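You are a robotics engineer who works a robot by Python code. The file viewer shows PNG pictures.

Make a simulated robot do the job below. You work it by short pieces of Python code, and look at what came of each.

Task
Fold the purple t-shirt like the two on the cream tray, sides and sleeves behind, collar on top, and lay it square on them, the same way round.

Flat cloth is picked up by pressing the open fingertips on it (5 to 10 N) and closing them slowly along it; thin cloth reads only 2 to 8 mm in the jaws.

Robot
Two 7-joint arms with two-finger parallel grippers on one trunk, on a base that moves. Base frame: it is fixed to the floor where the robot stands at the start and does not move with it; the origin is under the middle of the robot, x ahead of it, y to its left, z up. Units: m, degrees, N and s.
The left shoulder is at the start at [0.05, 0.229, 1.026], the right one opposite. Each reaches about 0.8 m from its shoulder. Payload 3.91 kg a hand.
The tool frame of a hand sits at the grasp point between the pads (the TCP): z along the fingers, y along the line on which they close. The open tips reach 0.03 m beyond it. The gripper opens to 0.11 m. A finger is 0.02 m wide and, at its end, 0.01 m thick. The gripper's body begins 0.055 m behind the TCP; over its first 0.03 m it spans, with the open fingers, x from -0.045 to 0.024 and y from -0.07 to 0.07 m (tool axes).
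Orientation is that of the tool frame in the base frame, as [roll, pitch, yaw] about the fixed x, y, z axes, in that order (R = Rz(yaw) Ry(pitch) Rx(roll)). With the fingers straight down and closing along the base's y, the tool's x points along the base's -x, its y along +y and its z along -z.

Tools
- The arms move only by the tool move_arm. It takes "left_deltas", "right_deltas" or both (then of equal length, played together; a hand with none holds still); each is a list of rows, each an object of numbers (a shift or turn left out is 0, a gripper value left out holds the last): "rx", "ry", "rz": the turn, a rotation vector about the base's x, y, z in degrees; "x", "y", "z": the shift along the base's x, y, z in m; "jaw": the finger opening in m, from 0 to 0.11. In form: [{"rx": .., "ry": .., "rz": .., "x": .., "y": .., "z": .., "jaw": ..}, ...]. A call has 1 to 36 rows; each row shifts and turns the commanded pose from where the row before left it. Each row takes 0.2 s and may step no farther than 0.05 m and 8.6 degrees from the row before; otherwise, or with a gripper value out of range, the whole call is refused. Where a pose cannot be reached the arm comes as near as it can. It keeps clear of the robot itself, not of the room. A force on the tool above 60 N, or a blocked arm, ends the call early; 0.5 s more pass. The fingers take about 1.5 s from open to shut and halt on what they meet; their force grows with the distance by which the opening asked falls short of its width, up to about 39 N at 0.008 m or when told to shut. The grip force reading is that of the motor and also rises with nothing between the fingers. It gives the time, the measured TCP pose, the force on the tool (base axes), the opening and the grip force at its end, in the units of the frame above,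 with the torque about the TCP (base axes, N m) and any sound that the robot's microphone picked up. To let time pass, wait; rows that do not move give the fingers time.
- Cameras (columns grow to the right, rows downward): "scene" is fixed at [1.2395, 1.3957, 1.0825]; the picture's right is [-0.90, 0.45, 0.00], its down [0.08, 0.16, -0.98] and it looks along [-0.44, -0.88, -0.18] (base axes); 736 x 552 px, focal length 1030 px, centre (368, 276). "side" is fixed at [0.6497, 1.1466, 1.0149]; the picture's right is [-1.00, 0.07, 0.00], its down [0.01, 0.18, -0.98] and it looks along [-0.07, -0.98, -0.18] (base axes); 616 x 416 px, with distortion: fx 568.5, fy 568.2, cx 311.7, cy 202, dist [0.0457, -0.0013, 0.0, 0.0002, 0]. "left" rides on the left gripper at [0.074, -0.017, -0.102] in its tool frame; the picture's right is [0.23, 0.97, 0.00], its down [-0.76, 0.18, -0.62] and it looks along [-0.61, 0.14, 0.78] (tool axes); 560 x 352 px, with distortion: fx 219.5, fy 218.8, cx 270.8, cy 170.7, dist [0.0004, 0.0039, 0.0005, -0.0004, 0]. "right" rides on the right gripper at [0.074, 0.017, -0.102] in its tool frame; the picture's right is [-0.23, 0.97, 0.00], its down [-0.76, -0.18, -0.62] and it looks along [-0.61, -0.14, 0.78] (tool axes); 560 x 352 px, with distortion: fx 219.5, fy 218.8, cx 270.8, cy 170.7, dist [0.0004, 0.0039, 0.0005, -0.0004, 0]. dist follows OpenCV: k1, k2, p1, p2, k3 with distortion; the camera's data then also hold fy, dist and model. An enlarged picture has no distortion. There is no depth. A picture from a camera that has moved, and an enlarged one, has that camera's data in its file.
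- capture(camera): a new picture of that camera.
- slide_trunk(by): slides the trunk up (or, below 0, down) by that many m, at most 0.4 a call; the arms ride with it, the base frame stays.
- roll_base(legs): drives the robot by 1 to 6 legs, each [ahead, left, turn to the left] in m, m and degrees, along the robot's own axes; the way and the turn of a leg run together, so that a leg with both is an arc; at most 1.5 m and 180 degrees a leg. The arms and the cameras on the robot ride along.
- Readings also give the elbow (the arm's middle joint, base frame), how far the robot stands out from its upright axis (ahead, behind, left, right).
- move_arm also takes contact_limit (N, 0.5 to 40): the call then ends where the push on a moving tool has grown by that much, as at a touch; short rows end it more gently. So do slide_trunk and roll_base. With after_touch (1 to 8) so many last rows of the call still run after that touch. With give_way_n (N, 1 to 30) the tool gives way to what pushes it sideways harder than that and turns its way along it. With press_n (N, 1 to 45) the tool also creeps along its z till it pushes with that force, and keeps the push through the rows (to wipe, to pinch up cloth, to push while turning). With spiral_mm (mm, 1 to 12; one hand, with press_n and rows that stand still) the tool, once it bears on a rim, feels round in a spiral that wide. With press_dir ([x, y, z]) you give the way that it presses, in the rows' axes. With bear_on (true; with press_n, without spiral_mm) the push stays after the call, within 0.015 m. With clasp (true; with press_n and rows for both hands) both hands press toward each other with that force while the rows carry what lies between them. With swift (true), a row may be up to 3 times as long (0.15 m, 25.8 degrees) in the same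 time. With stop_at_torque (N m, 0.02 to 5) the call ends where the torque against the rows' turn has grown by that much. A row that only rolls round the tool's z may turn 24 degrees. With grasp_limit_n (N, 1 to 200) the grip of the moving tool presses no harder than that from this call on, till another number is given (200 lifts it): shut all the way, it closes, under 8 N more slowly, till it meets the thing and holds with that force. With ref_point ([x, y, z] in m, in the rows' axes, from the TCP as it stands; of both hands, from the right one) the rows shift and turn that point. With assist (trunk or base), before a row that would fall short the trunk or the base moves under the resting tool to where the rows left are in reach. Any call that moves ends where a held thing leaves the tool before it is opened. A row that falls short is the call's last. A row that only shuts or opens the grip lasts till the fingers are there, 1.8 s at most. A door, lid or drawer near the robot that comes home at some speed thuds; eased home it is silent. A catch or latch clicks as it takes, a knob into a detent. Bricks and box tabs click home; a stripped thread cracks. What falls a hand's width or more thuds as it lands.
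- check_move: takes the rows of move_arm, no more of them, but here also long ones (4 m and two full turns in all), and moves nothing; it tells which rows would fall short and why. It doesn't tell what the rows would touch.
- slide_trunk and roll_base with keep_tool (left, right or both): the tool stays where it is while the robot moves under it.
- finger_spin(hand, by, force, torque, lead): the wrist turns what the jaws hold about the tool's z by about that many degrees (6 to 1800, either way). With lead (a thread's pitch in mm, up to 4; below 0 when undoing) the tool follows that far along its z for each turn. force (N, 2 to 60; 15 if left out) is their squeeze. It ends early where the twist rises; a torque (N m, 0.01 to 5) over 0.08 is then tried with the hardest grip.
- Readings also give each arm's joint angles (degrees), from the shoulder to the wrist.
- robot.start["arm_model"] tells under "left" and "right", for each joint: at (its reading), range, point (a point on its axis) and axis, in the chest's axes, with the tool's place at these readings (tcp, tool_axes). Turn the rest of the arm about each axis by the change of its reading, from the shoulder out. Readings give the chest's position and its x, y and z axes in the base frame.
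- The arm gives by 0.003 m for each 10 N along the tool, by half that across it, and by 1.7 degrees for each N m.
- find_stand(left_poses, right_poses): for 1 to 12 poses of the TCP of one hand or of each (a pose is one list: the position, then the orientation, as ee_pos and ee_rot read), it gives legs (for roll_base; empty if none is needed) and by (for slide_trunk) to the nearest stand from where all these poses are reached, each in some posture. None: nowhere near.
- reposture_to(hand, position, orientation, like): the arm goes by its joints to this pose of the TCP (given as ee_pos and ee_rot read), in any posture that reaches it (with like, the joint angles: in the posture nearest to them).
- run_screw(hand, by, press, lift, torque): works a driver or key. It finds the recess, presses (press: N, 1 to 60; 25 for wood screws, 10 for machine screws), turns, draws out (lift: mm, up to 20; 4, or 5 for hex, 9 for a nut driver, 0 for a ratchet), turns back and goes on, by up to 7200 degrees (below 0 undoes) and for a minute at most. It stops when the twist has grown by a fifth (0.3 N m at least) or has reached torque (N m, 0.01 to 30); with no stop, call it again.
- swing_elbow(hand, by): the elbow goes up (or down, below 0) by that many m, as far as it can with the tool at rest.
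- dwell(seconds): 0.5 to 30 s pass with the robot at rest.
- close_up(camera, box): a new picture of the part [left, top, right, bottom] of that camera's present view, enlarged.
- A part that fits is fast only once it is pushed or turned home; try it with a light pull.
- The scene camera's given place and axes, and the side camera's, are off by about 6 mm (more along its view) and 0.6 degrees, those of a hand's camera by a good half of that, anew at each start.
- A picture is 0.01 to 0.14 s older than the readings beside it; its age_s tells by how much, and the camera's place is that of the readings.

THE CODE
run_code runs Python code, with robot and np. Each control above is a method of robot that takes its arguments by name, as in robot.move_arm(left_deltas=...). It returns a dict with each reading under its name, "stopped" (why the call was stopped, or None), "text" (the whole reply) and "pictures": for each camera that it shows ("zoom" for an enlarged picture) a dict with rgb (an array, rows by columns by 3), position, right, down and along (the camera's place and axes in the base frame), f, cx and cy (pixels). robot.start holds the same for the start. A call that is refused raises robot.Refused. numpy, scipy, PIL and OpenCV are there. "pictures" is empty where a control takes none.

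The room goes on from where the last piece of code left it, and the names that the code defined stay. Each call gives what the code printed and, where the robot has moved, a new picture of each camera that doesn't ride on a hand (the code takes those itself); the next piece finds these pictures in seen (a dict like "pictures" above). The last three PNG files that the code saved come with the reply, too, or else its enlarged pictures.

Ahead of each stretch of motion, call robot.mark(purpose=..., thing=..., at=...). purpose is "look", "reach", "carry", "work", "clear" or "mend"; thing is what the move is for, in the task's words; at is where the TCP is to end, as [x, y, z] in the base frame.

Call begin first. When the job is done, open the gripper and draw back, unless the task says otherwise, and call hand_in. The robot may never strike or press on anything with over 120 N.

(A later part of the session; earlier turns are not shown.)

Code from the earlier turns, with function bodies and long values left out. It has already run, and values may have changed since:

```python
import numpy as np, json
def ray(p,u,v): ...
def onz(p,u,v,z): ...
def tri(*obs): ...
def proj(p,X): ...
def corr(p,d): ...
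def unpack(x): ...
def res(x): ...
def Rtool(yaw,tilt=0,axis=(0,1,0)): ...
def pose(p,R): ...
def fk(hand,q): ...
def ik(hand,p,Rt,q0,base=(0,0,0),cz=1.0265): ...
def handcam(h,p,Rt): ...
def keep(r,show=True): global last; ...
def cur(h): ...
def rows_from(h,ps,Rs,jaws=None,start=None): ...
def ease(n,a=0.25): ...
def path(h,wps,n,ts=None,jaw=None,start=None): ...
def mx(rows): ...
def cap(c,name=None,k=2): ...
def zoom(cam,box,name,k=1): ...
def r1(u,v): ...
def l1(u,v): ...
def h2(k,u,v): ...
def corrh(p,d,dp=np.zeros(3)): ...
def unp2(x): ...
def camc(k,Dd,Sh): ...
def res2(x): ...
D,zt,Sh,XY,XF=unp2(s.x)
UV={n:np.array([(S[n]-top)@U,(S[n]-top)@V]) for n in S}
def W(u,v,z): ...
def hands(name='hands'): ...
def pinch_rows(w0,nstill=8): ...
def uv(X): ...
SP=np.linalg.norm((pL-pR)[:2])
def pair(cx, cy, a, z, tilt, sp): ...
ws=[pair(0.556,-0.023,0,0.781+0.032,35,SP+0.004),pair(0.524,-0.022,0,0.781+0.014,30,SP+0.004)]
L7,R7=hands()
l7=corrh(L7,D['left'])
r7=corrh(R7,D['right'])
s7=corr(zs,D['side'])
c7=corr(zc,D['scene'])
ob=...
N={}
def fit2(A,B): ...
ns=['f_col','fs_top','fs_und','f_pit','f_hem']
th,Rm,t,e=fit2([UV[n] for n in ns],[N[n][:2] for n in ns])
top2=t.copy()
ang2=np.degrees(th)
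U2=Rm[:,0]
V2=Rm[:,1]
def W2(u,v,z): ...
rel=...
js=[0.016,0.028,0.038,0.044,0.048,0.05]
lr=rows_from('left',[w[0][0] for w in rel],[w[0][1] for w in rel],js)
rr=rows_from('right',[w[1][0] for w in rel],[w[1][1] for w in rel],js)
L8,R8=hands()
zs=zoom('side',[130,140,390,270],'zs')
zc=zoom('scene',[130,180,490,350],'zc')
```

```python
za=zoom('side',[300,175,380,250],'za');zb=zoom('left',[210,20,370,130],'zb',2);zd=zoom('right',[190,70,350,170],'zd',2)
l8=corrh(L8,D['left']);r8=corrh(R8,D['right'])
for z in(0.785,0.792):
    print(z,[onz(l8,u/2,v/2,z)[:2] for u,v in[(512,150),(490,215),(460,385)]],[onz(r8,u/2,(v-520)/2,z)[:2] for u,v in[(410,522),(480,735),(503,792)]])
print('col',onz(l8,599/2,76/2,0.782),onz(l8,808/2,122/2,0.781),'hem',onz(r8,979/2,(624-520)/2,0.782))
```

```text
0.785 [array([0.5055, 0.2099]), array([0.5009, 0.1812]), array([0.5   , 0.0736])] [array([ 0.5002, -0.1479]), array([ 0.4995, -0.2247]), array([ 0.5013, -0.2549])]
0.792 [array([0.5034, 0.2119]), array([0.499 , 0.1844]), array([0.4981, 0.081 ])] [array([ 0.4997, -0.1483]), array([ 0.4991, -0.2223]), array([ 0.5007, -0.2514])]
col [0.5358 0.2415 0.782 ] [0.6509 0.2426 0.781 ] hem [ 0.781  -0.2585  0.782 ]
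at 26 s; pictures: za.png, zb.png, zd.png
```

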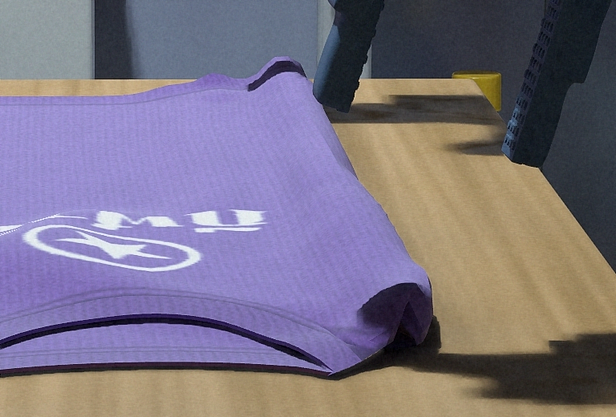

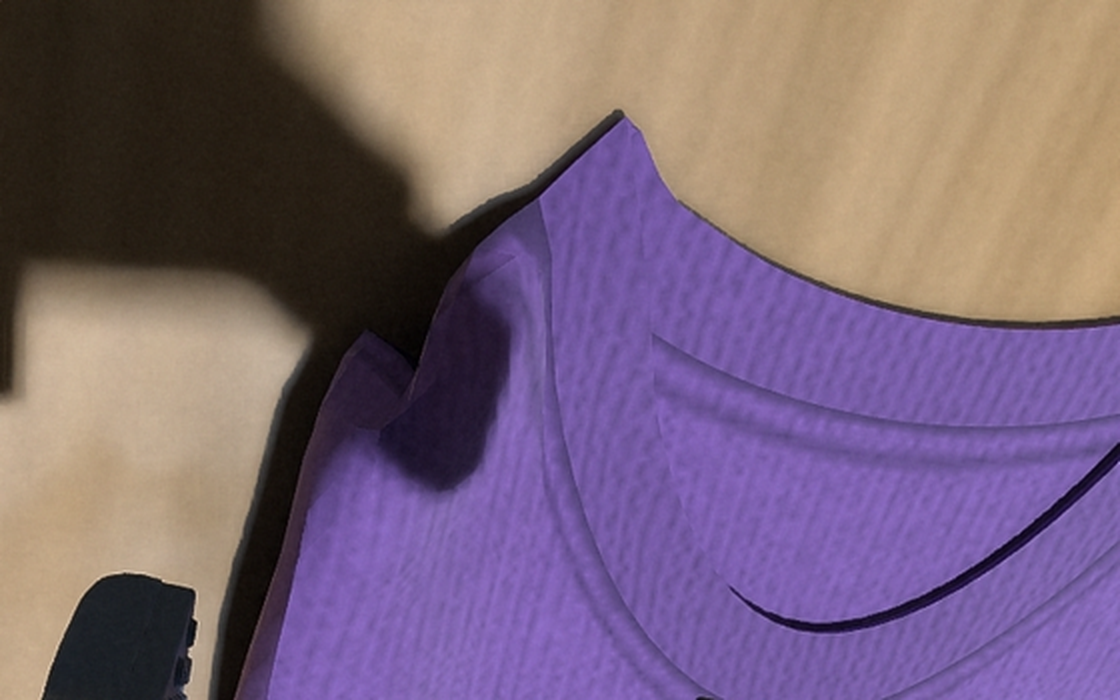

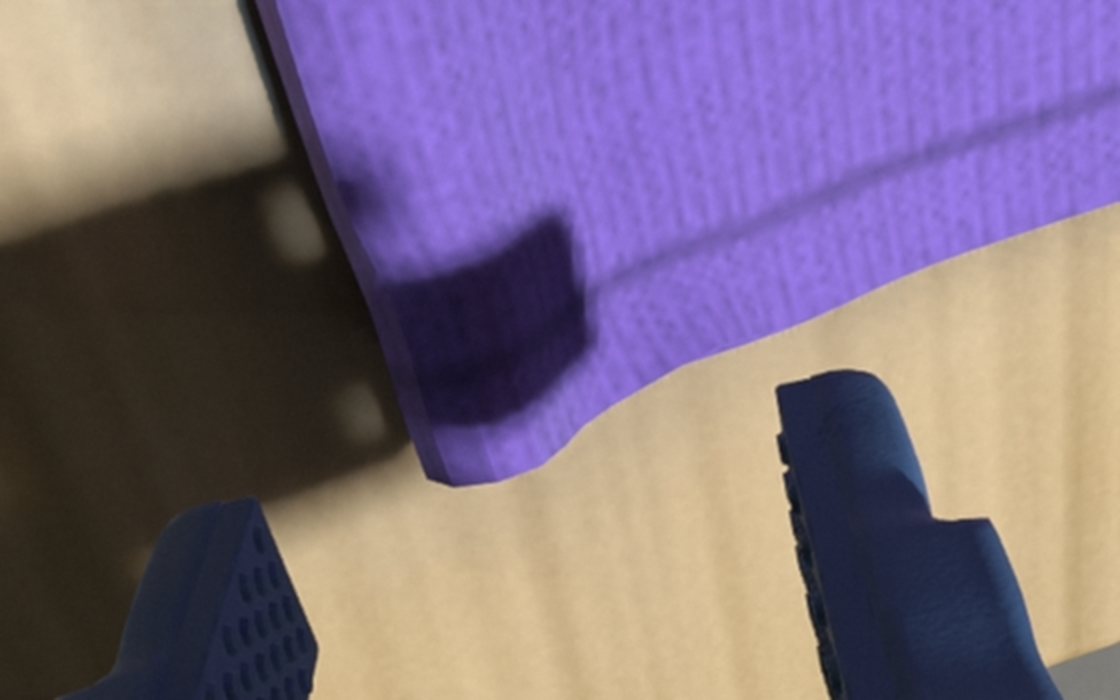

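```python
gl=np.array([0.694,0.196,0.824]);gr=np.array([0.696,-0.238,0.827]);Rg=Rtool(-90)
lr=path('left',[(gl+[-0.05,0,0.04],Rtool(-90,-3)),(gl,Rg)],11,ts=[0,0.65,1],jaw=0.06)
rr=path('right',[(gr+[-0.05,0,0.04],Rtool(-90,-3)),(gr,Rg)],11,ts=[0,0.65,1],jaw=0.06)
print(mx(lr),robot.check_move(left_deltas=lr,right_deltas=rr)['text'])
robot.mark(purpose='reach',thing='purple t-shirt, far fold line at shoulder and hem',at=gl.tolist())
r=keep(robot.move_arm(left_deltas=lr,right_deltas=rr))
L9,R9=hands()
```

```text
(np.float64(0.0276), np.float64(2.37)) every row is in reach
t 29.0 stopped None base [0.1269, -0.0567, -0.4] chest z 1.0258
  left [0.6942, 0.1961, 0.8237] [179.9, -0.2, 90.1] F [-0.1, -0.2, 0.0] w 0.06 gf 0.1 [90.6, 38.4, -93.3, 72.3, 91.1, -87.3, -56.0]
  right [0.6956, -0.2381, 0.8268] [-180.0, 0.1, 90.1] F [-0.2, 0.0, 0.1] w 0.0597 gf 0.1 [100.4, 27.4, -110.2, 70.9, -76.0, 78.9, -49.6]
at 29 s; pictures: scene, side, hands.png
```

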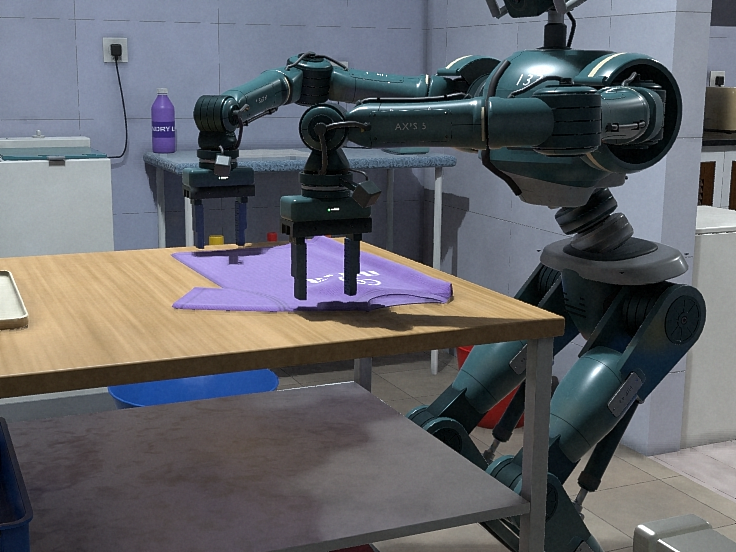

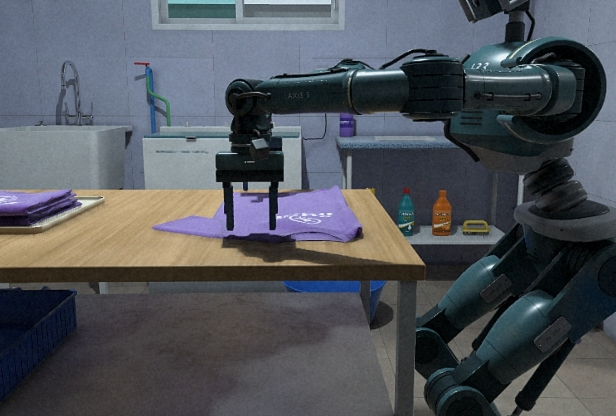

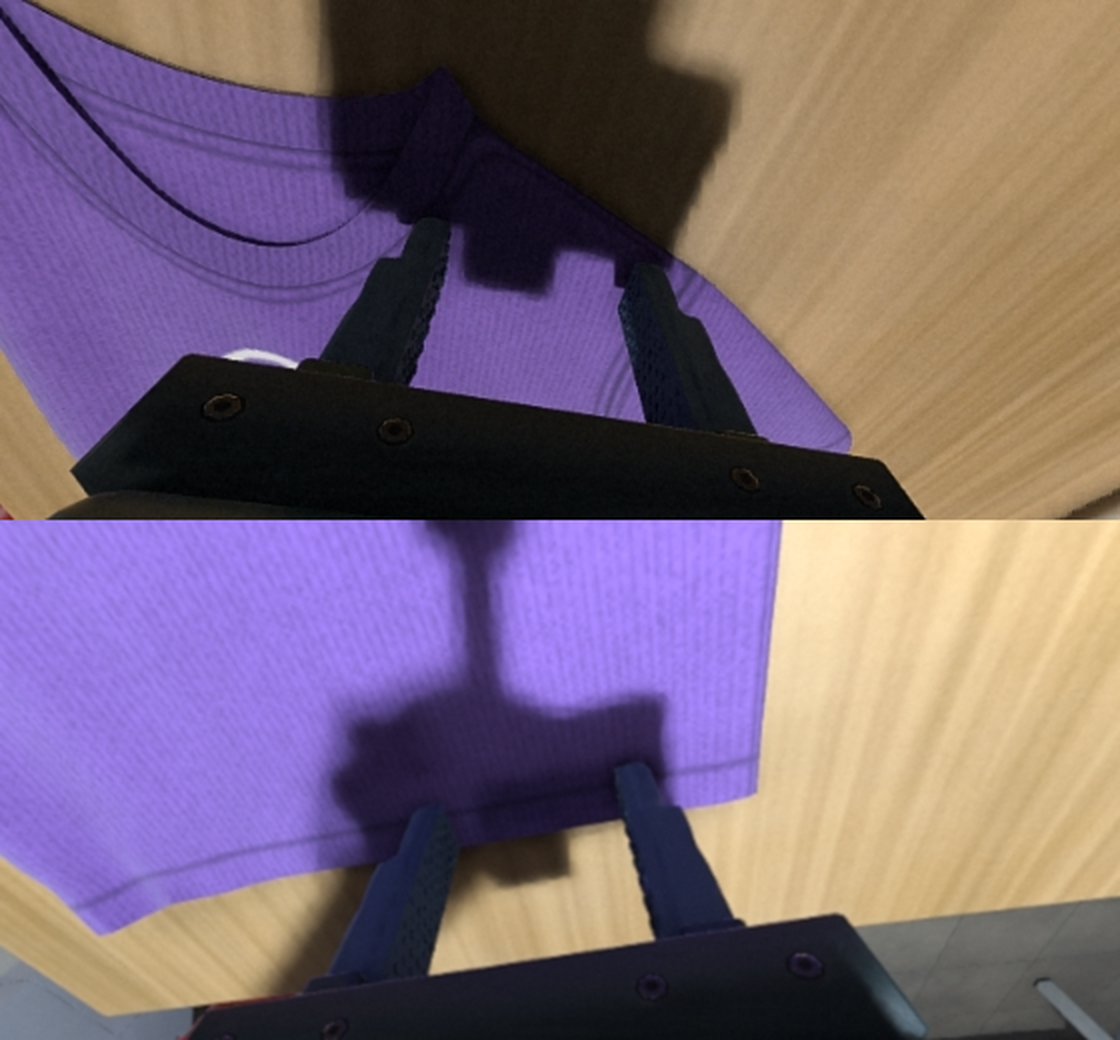

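```python
l9=corrh(L9,D['left']);r9=corrh(R9,D['right'])
print('f_col',onz(l9,441/2,67/2,0.781),'fs_top',onz(l9,852/2,443/2,0.781),'edge',onz(l9,660/2,252/2,0.781),'nearfold',onz(l9,40/2,405/2,0.785))
print('f_hem',onz(r9,757/2,(794-520)/2,0.782),'n corner',onz(r9,103/2,(936-520)/2,0.787),'hem mid',onz(r9,520/2,(836-520)/2,0.782))
za=zoom('side',[290,175,380,250],'za')
```

```text
f_col [0.6545 0.2447 0.781 ] fs_top [0.8752 0.1249 0.781 ] edge [0.7364 0.2048 0.781 ] nearfold [0.4899 0.0725 0.785 ]
f_hem [ 0.7776 -0.258   0.782 ] n corner [ 0.4803 -0.2645  0.787 ] hem mid [ 0.6855 -0.2565  0.782 ]
at 29 s; pictures: za.png
```

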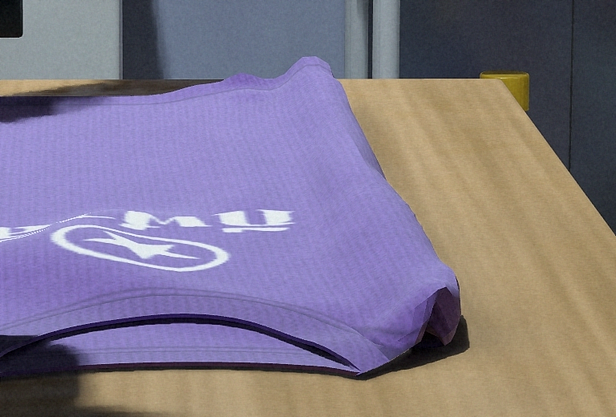

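```python
def pinch_rows2(w0,d,nstill=8,wend=0.005):
    rows=[dict(x=0.0) for _ in range(nstill)];w=w0
    for j in list(np.arange(w0-0.006,0.0135,-0.006))+[0.0]:
        s=(w-max(j,wend))/2;w=j
        rows.append(dict(jaw=float(j),x=float(d[0]*s),y=float(d[1]*s)))
    return rows+[dict(x=0.0)]*2
robot.mark(purpose='work',thing='purple t-shirt, pinch the far fold line',at=[gl[0]-0.027,gl[1],0.811])
pr=pinch_rows2(0.06,(-1,0))
r=keep(robot.move_arm(left_deltas=pr,right_deltas=pr,press_n=7))
L10,R10=hands()
zs=zoom('side',[130,140,390,270],'zs');zc=zoom('scene',[130,180,490,350],'zc')
```

```text
t 32.7 stopped None base [0.1283, -0.0621, -0.2] chest z 1.0257
  left [0.6678, 0.1959, 0.8116] [179.7, -0.2, 90.0] F [1.8, -0.1, 6.7] w 0.0038 gf 36.9 [89.0, 42.7, -93.1, 81.0, 89.6, -86.2, -51.7]
  right [0.6697, -0.2379, 0.8154] [179.8, -0.1, 89.9] F [2.3, 0.3, 7.4] w 0.0042 gf 27.6 [100.6, 31.2, -110.8, 79.5, -78.1, 76.7, -44.6]
at 33 s; pictures: scene, side, hands.png, zs.png, zc.png
```

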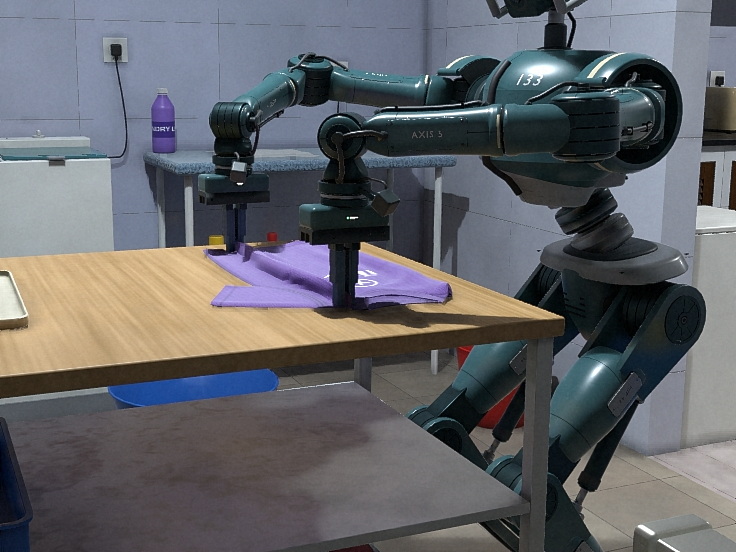

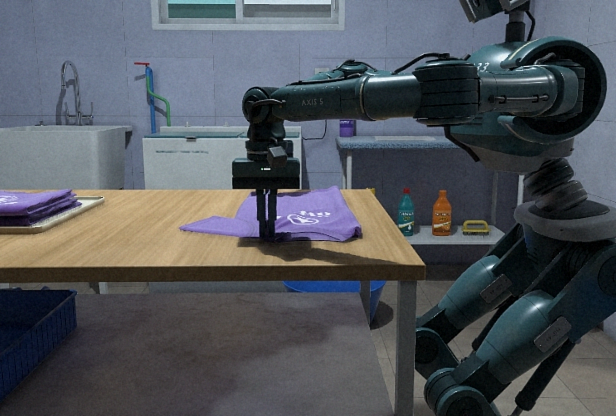

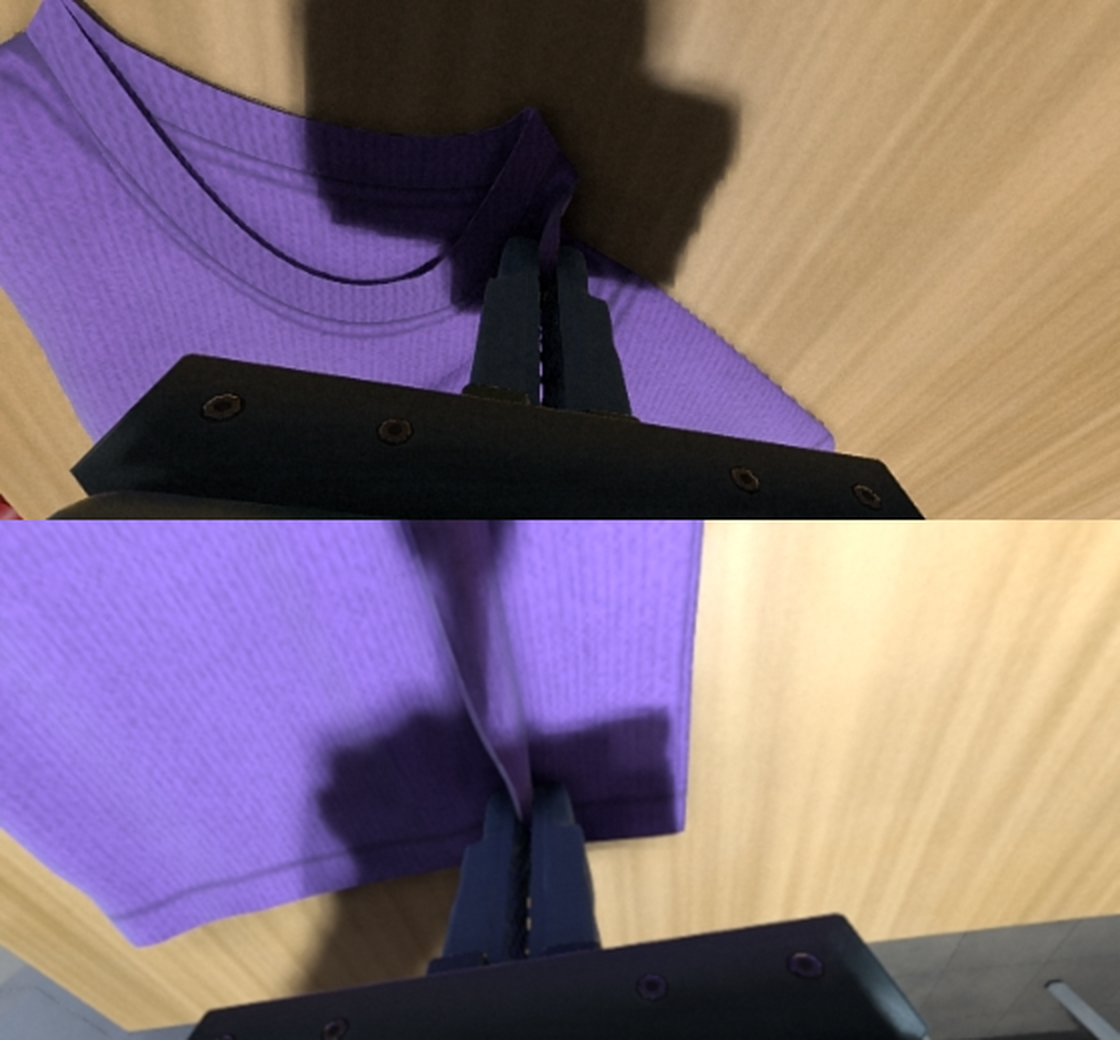

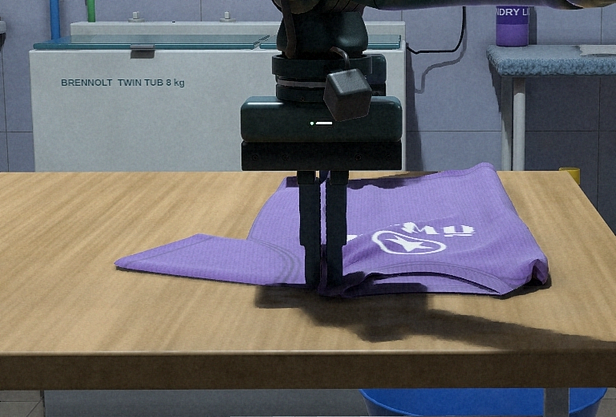

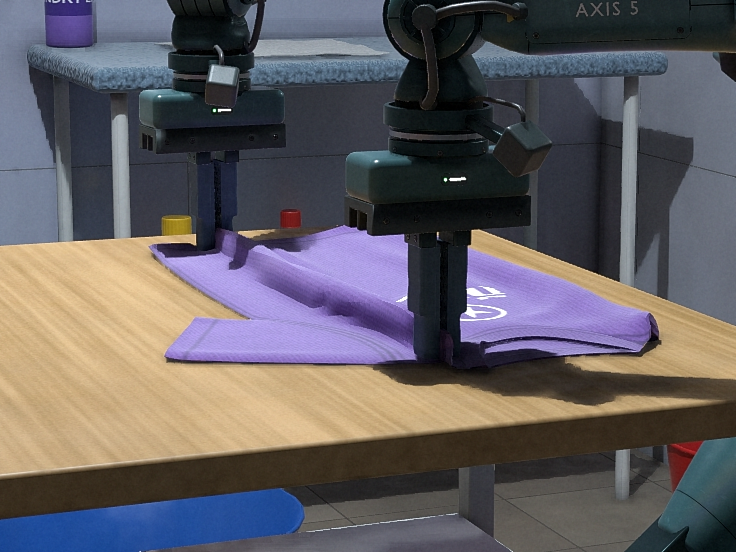

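```python
pL,RL=cur('left');pR,RR=cur('right');SP=np.linalg.norm((pL-pR)[:2]);cy=(pL[1]+pR[1])/2;print(SP,cy)
ws=[pair(x,cy,0.1,0.781+z,tl,SP+0.003) for x,z,tl in[(0.645,0.045,-3),(0.600,0.110,-8),(0.550,0.147,-13),(0.508,0.160,-16)]]
ts=[0,0.22,0.55,0.81,1]
lr=path('left',[w[0] for w in ws],17,ts=ts);rr=path('right',[w[1] for w in ws],17,ts=ts)
print(robot.check_move(left_deltas=lr,right_deltas=rr)['text'])
robot.mark(purpose='work',thing='purple t-shirt, fold the far side and sleeve behind',at=ws[-1][0][0].tolist())
r=keep(robot.move_arm(left_deltas=lr,right_deltas=rr))
L11,R11=hands()
zs=zoom('side',[210,100,450,270],'zs');zc=zoom('scene',[220,110,540,350],'zc')
```

```text
0.4338041608836872 -0.021000000000000005
every row is in reach
t 36.8 stopped None base [0.1282, -0.0621, -0.2] chest z 1.0267
  left [0.5147, 0.1978, 0.9654] [-163.6, 0.3, 89.8] F [0.6, -1.5, -0.1] w 0.0034 gf 36.5 [110.5, 54.7, -94.2, 103.6, 117.9, -109.5, -37.2]
  right [0.5153, -0.2394, 0.9691] [-163.9, 0.2, 90.2] F [0.2, 0.9, -0.2] w 0.0042 gf 27.7 [118.0, 42.4, -103.2, 102.7, -55.1, 100.2, -30.5]
at 37 s; pictures: scene, side, hands.png, zs.png, zc.png
```

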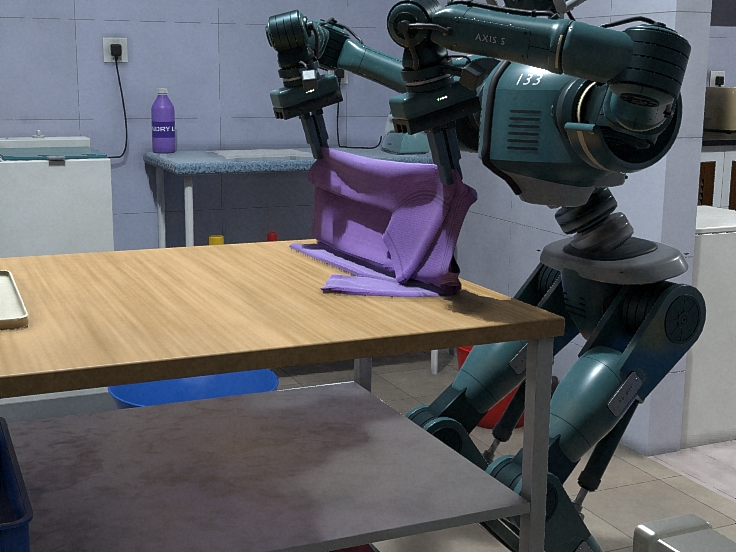

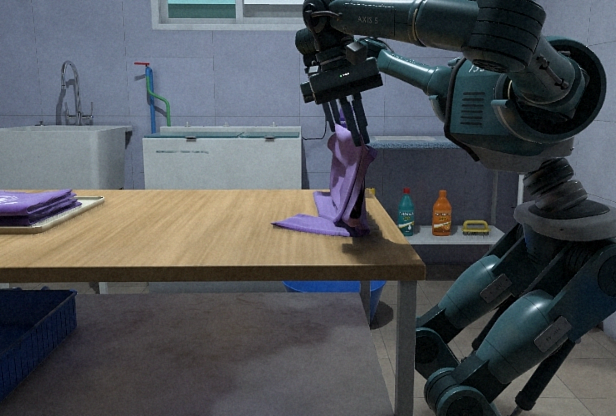

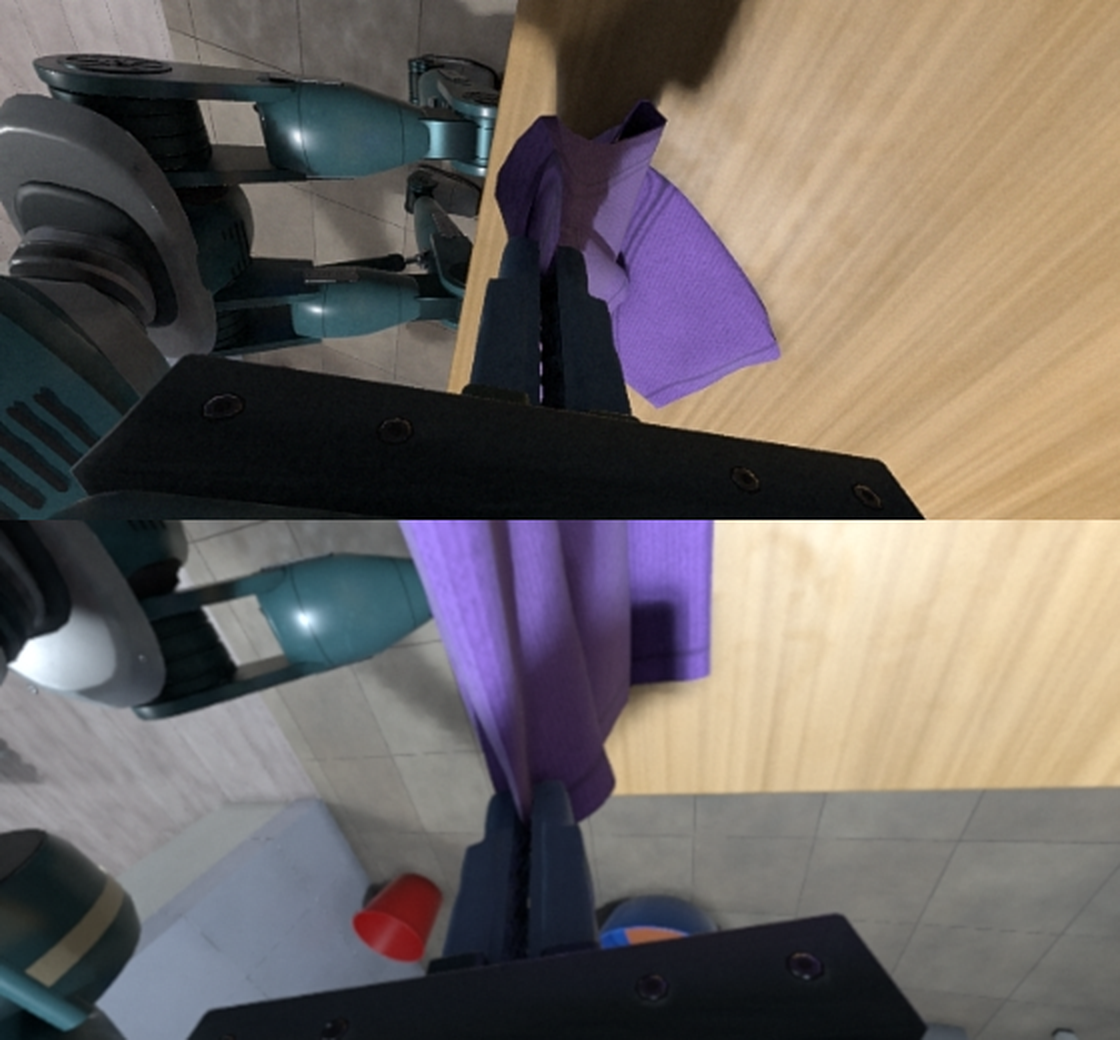

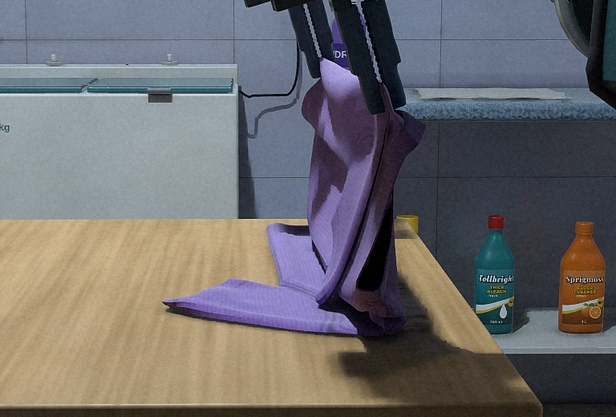

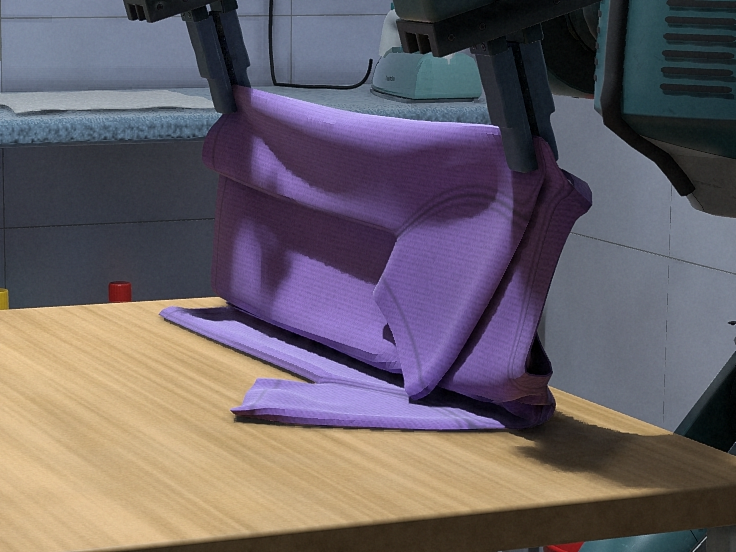

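```python
s11=corr(zs,D['side']);c11=corr(zc,D['scene']);l11=corrh(L11,D['left']);r11=corrh(R11,D['right'])
print('far tip',tri((s11,320,305),(c11,414,401)))
print('near tip',tri((s11,163,303),(c11,232,411),(l11,780/2,355/2)))
print('near und',tri((s11,232,280),(c11,258,379),(l11,657/2,407/2)))
print('near hem corner',tri((s11,267,227),(c11,160,313),(r11,710/2,(677-520)/2)))
print('far und',tri((s11,311,235),(c11,374,292)))
za=zoom('side',[315,170,385,245],'za');zb=zoom('scene',[350,220,490,310],'zb')
```

```text
far tip (array([0.5458, 0.1236, 0.7837]), [0.0, 0.0])
near tip (array([0.6629, 0.1091, 0.7837]), [0.0009, 0.0009, 0.0015])
near und (array([0.6068, 0.0242, 0.7835]), [0.0017, 0.0009, 0.0021])
near hem corner (array([ 0.5633, -0.2545,  0.7816]), [0.0004, 0.0017, 0.002])
far und (array([0.5481, 0.0731, 0.8369]), [0.0082, 0.0082])
at 37 s; pictures: za.png, zb.png
```

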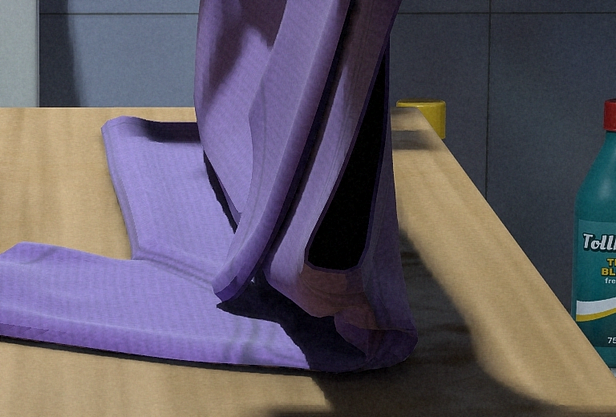

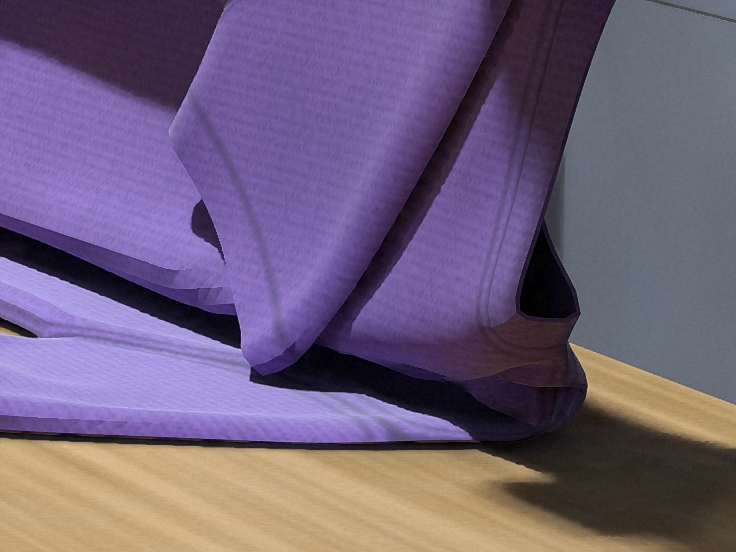

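```python
ws=[pair(x,cy,0.1,0.781+z,tl,SP+0.003) for x,z,tl in[(0.493,0.173,-14),(0.500,0.161,-15),(0.545,0.142,-18),(0.598,0.098,-22)]]
ts=[0,0.2,0.36,0.66,1]
lr=path('left',[w[0] for w in ws],17,ts=ts);rr=path('right',[w[1] for w in ws],17,ts=ts)
print(robot.check_move(left_deltas=lr,right_deltas=rr)['text'])
robot.mark(purpose='work',thing='purple t-shirt, fold the far side and sleeve behind',at=ws[-1][0][0].tolist())
r=keep(robot.move_arm(left_deltas=lr,right_deltas=rr))
L12,R12=hands()
zs=zoom('side',[240,130,410,260],'zs');zc=zoom('scene',[230,150,490,330],'zc')
```

```text
every row is in reach
t 41.3 stopped None base [0.1282, -0.0621, -0.2] chest z 1.0262
  left [0.6084, 0.1974, 0.9064] [-158.3, -0.5, 90.3] F [0.5, -1.0, 0.0] w 0.0034 gf 36.1 [104.2, 40.0, -102.6, 76.4, 113.9, -107.0, -52.6]
  right [0.61, -0.2397, 0.9099] [-157.7, -0.2, 90.2] F [0.3, 0.9, -0.2] w 0.0042 gf 27.7 [106.6, 29.9, -106.5, 74.6, -58.9, 102.6, -47.0]
at 41 s; pictures: scene, side, hands.png, zs.png, zc.png
```

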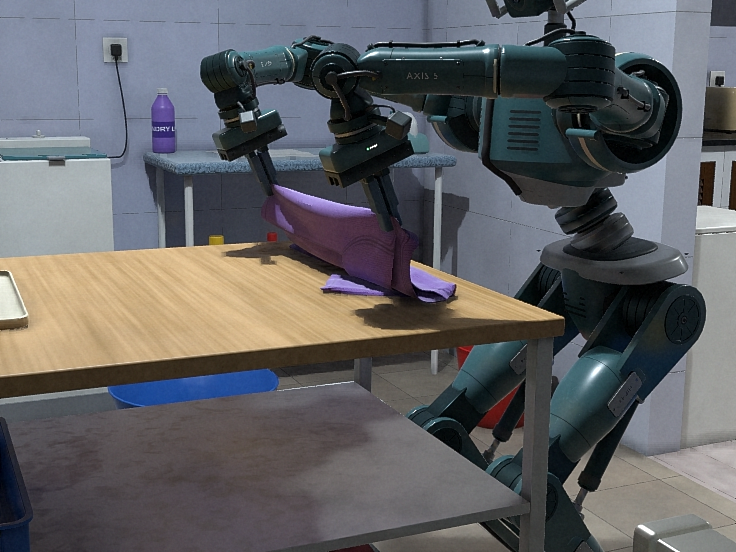

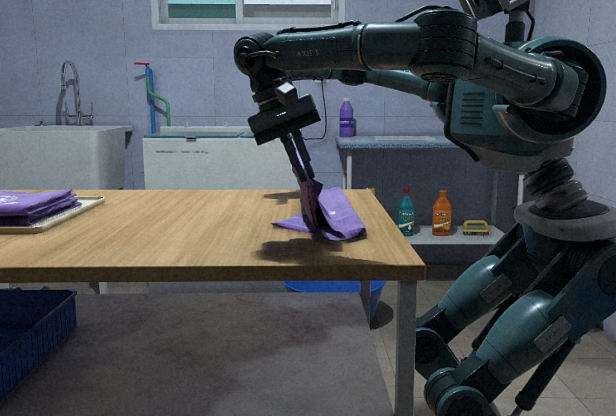

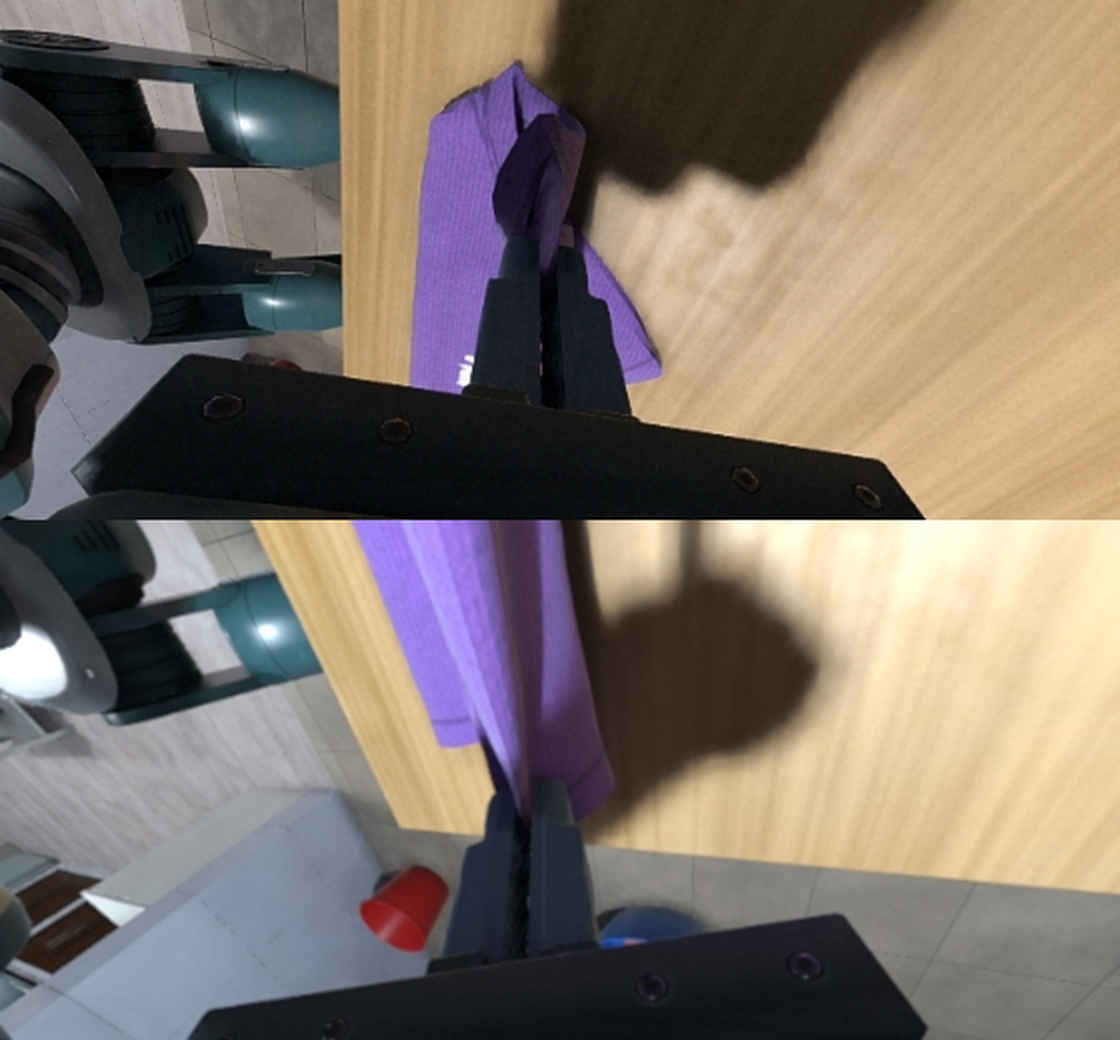

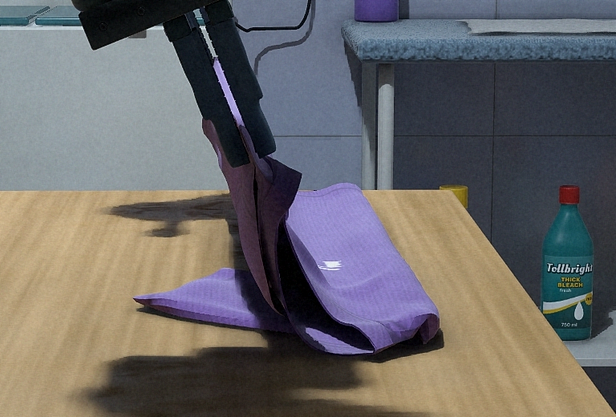

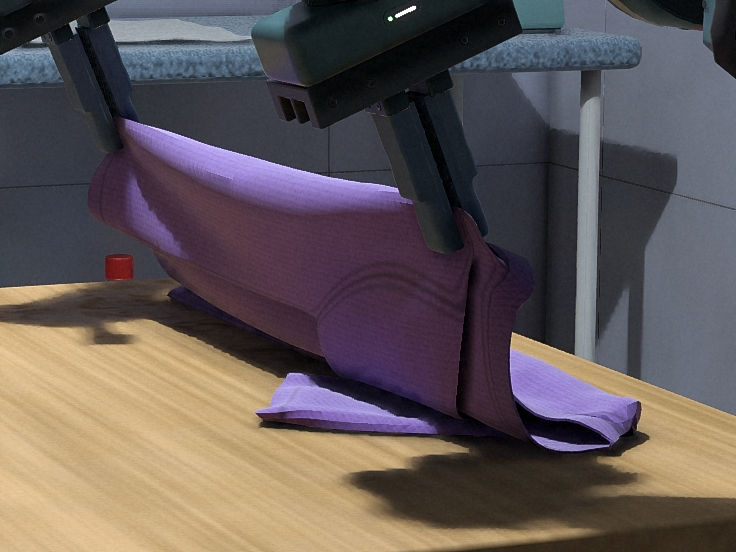

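```python
s12=corr(zs,D['side']);c12=corr(zc,D['scene']);l12=corrh(L12,D['left']);r12=corrh(R12,D['right'])
print('near fold L',[onz(l12,u/2,v/2,0.788)[:2] for u,v in[(432,120),(420,200),(411,385)]])
print('near fold R',[onz(r12,u/2,(v-520)/2,0.788)[:2] for u,v in[(353,522),(400,635),(440,746)]])
print('n_col',tri((l12,517/2,61/2),(s12,372,352),(c12,610,446)))
print('near tip',tri((s12,133,299),(c12,256,412),(l12,662/2,374/2)))
for xe,tl in[(0.662,-30),(0.662,-27),(0.668,-25)]:
    ws=[pair(x,cy,0.1,0.781+z,t_,SP+0.003) for x,z,t_ in[(0.622,0.058,-27),(0.642,0.034,tl),(xe,0.017,tl)]]
    lr=path('left',[w[0] for w in ws],11,ts=[0,0.45,0.75,1]);rr=path('right',[w[1] for w in ws],11,ts=[0,0.45,0.75,1])
    print(xe,tl,robot.check_move(left_deltas=lr,right_deltas=rr)['text'])
```

```text
near fold L [array([0.4965, 0.2044]), array([0.4926, 0.1591]), array([0.4956, 0.0059])]
near fold R [array([ 0.4903, -0.1432]), array([ 0.4918, -0.1923]), array([ 0.4891, -0.2563])]
n_col (array([0.5391, 0.2414, 0.7844]), [0.0024, 0.0015, 0.0009])
near tip (array([0.6639, 0.1096, 0.7848]), [0.0009, 0.0008, 0.0011])
0.662 -30 every row is in reach
0.662 -27 every row is in reach
0.668 -25 every row is in reach
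at 41 s; pictures: scene, side
```

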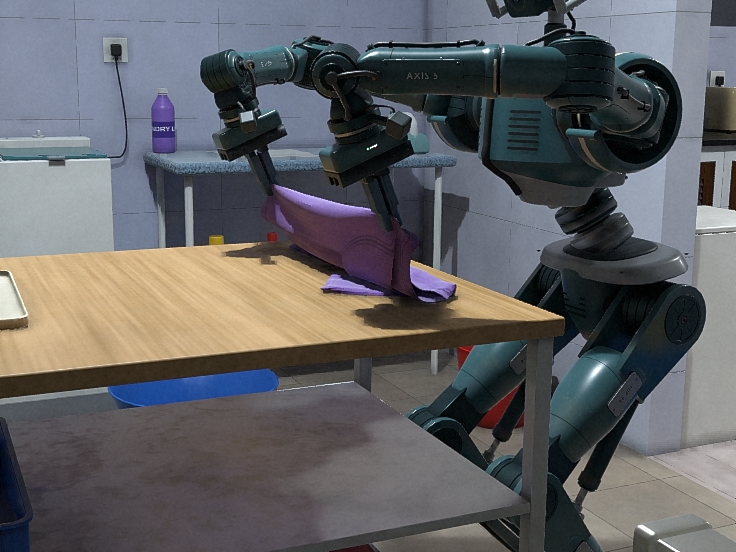

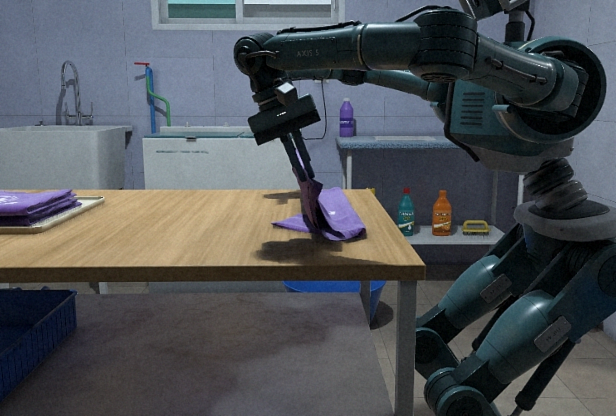

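```python
ws=[pair(x,cy,0.1,0.781+z,t_,SP+0.003) for x,z,t_ in[(0.621,0.058,-28),(0.645,0.034,-29),(0.673,0.017,-27)]]
lr=path('left',[w[0] for w in ws],11,ts=[0,0.42,0.72,1]);rr=path('right',[w[1] for w in ws],11,ts=[0,0.42,0.72,1])
c=robot.check_move(left_deltas=lr,right_deltas=rr)['text'];print(c)
if c.startswith('every'):
    robot.mark(purpose='work',thing='purple t-shirt, fold the far side and sleeve behind',at=ws[-1][0][0].tolist())
    r=keep(robot.move_arm(left_deltas=lr,right_deltas=rr))
    L13,R13=hands()
    zs=zoom('side',[220,150,390,260],'zs');zc=zoom('scene',[210,180,490,340],'zc')
```

```text
every row is in reach
t 44.2 stopped None base [0.1282, -0.0621, -0.2] chest z 1.0262
  left [0.6863, 0.1972, 0.8255] [-152.7, -0.1, 90.2] F [0.7, -1.2, 0.5] w 0.0034 gf 36.2 [90.8, 18.4, -104.0, 32.8, 108.7, -109.8, -75.3]
  right [0.6865, -0.2391, 0.828] [-153.0, 0.3, 90.2] F [0.4, 0.4, -0.4] w 0.0042 gf 27.7 [92.3, 9.9, -109.3, 31.9, -63.5, 107.6, -69.0]
at 44 s; pictures: scene, side, hands.png, zs.png, zc.png
```

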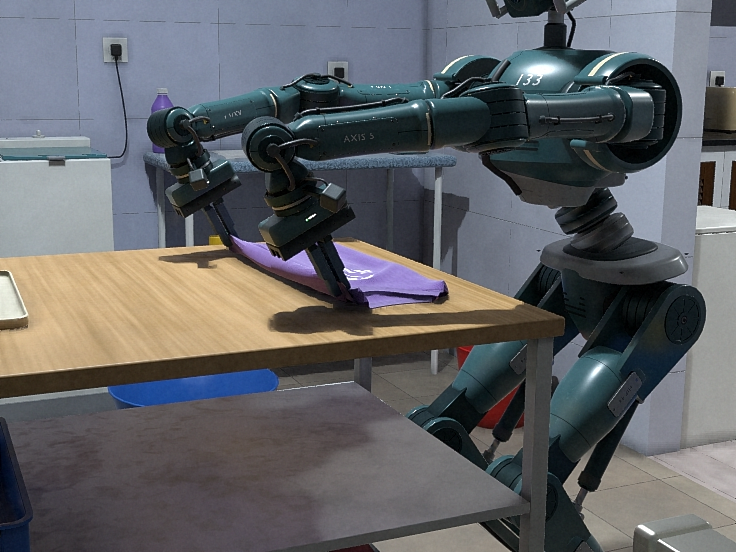

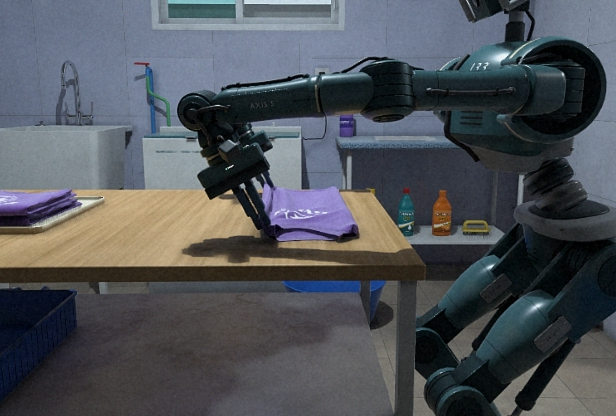

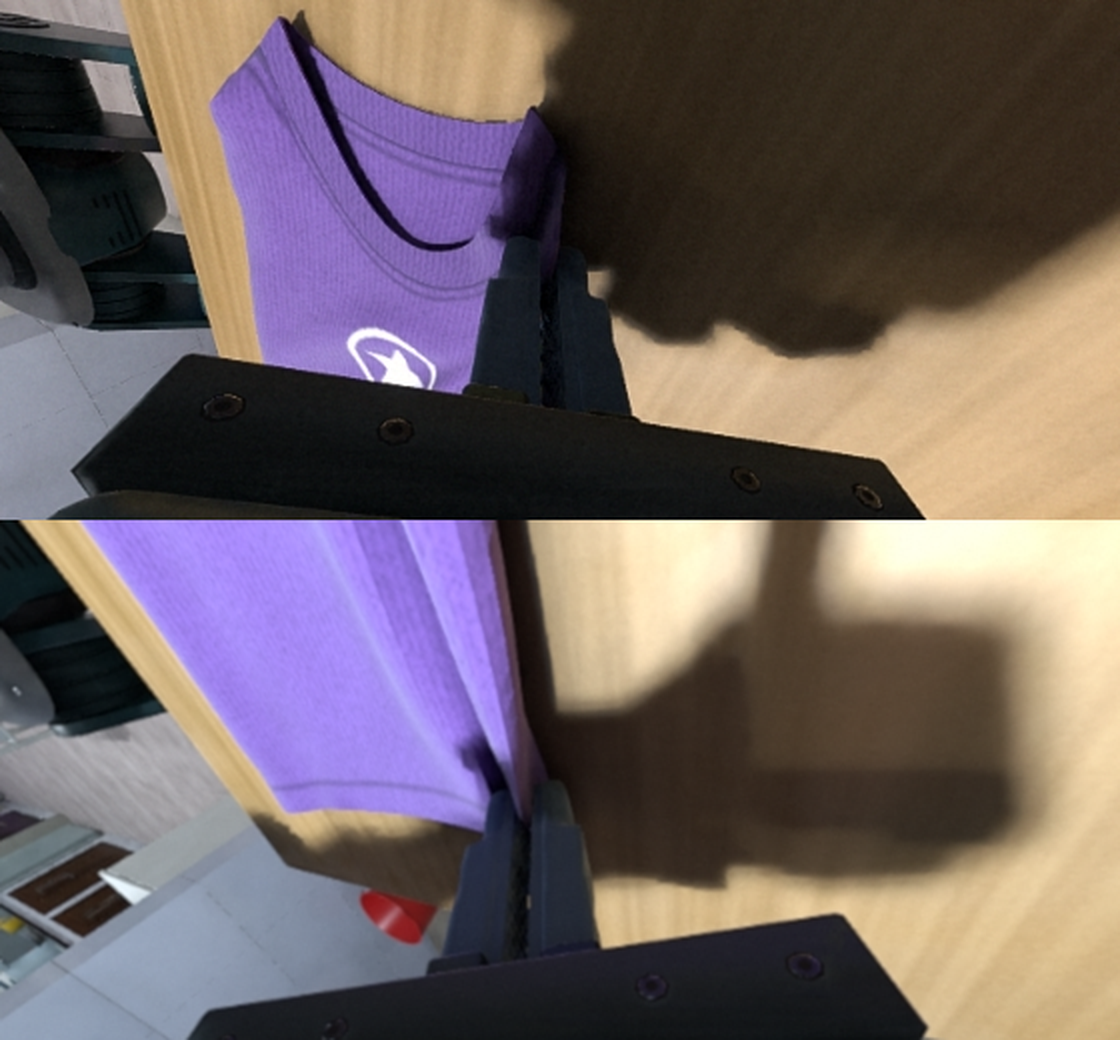

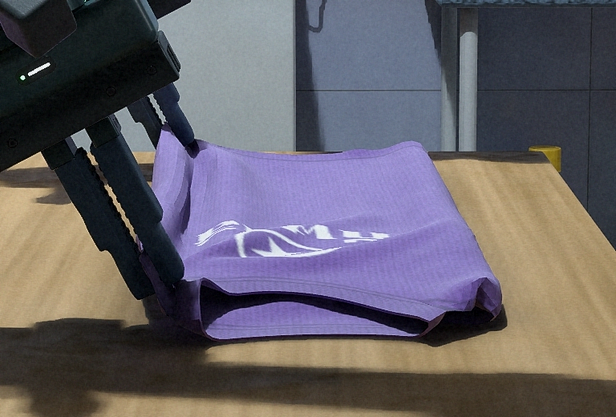

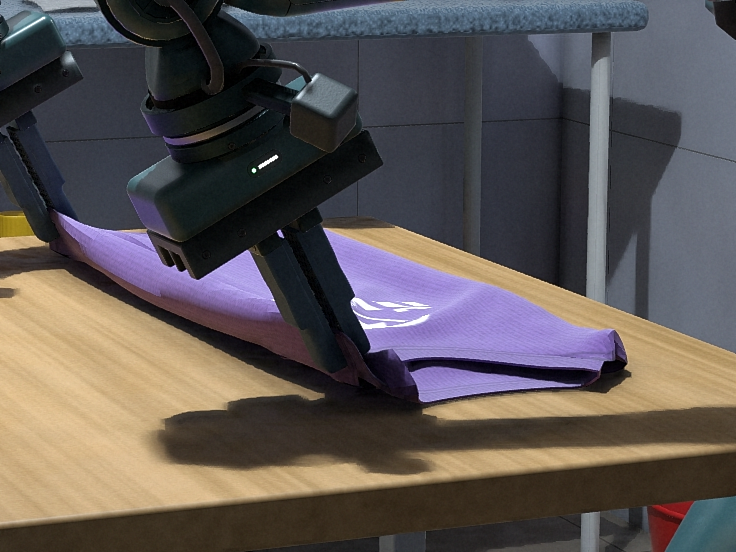

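```python
rel=[pair(x,cy,0.1,0.781+z,t_,SP+0.002) for x,z,t_ in[(0.676,0.019,-26),(0.680,0.022,-24),(0.686,0.026,-22),(0.692,0.033,-19),(0.695,0.048,-16),(0.693,0.068,-12),(0.688,0.085,-8)]]
js=[0.016,0.028,0.038,0.044,0.048,0.05,0.05]
lr=rows_from('left',[w[0][0] for w in rel],[w[0][1] for w in rel],js);rr=rows_from('right',[w[1][0] for w in rel],[w[1][1] for w in rel],js)
c=robot.check_move(left_deltas=lr,right_deltas=rr)['text'];print(c)
robot.mark(purpose='clear',thing='purple t-shirt, far fold',at=rel[-1][0][0].tolist())
r=keep(robot.move_arm(left_deltas=lr,right_deltas=rr))
L14,R14=hands()
zs=zoom('side',[220,150,390,260],'zs');zc=zoom('scene',[210,180,490,340],'zc')
```

```text
every row is in reach
t 46.7 stopped None base [0.1282, -0.0621, -0.2] chest z 1.0267
  left [0.6922, 0.1967, 0.8953] [-172.1, 0.2, 89.9] F [0.3, -0.6, -0.1] w 0.0513 gf 0.0 [102.8, 32.8, -103.4, 62.1, 106.3, -96.4, -61.9]
  right [0.6922, -0.2391, 0.8988] [-172.1, -0.2, 90.0] F [0.2, 0.0, 0.0] w 0.0483 gf 0.0 [105.8, 23.4, -109.0, 61.1, -66.6, 92.7, -55.4]
at 47 s; pictures: scene, side, hands.png, zs.png, zc.png
```

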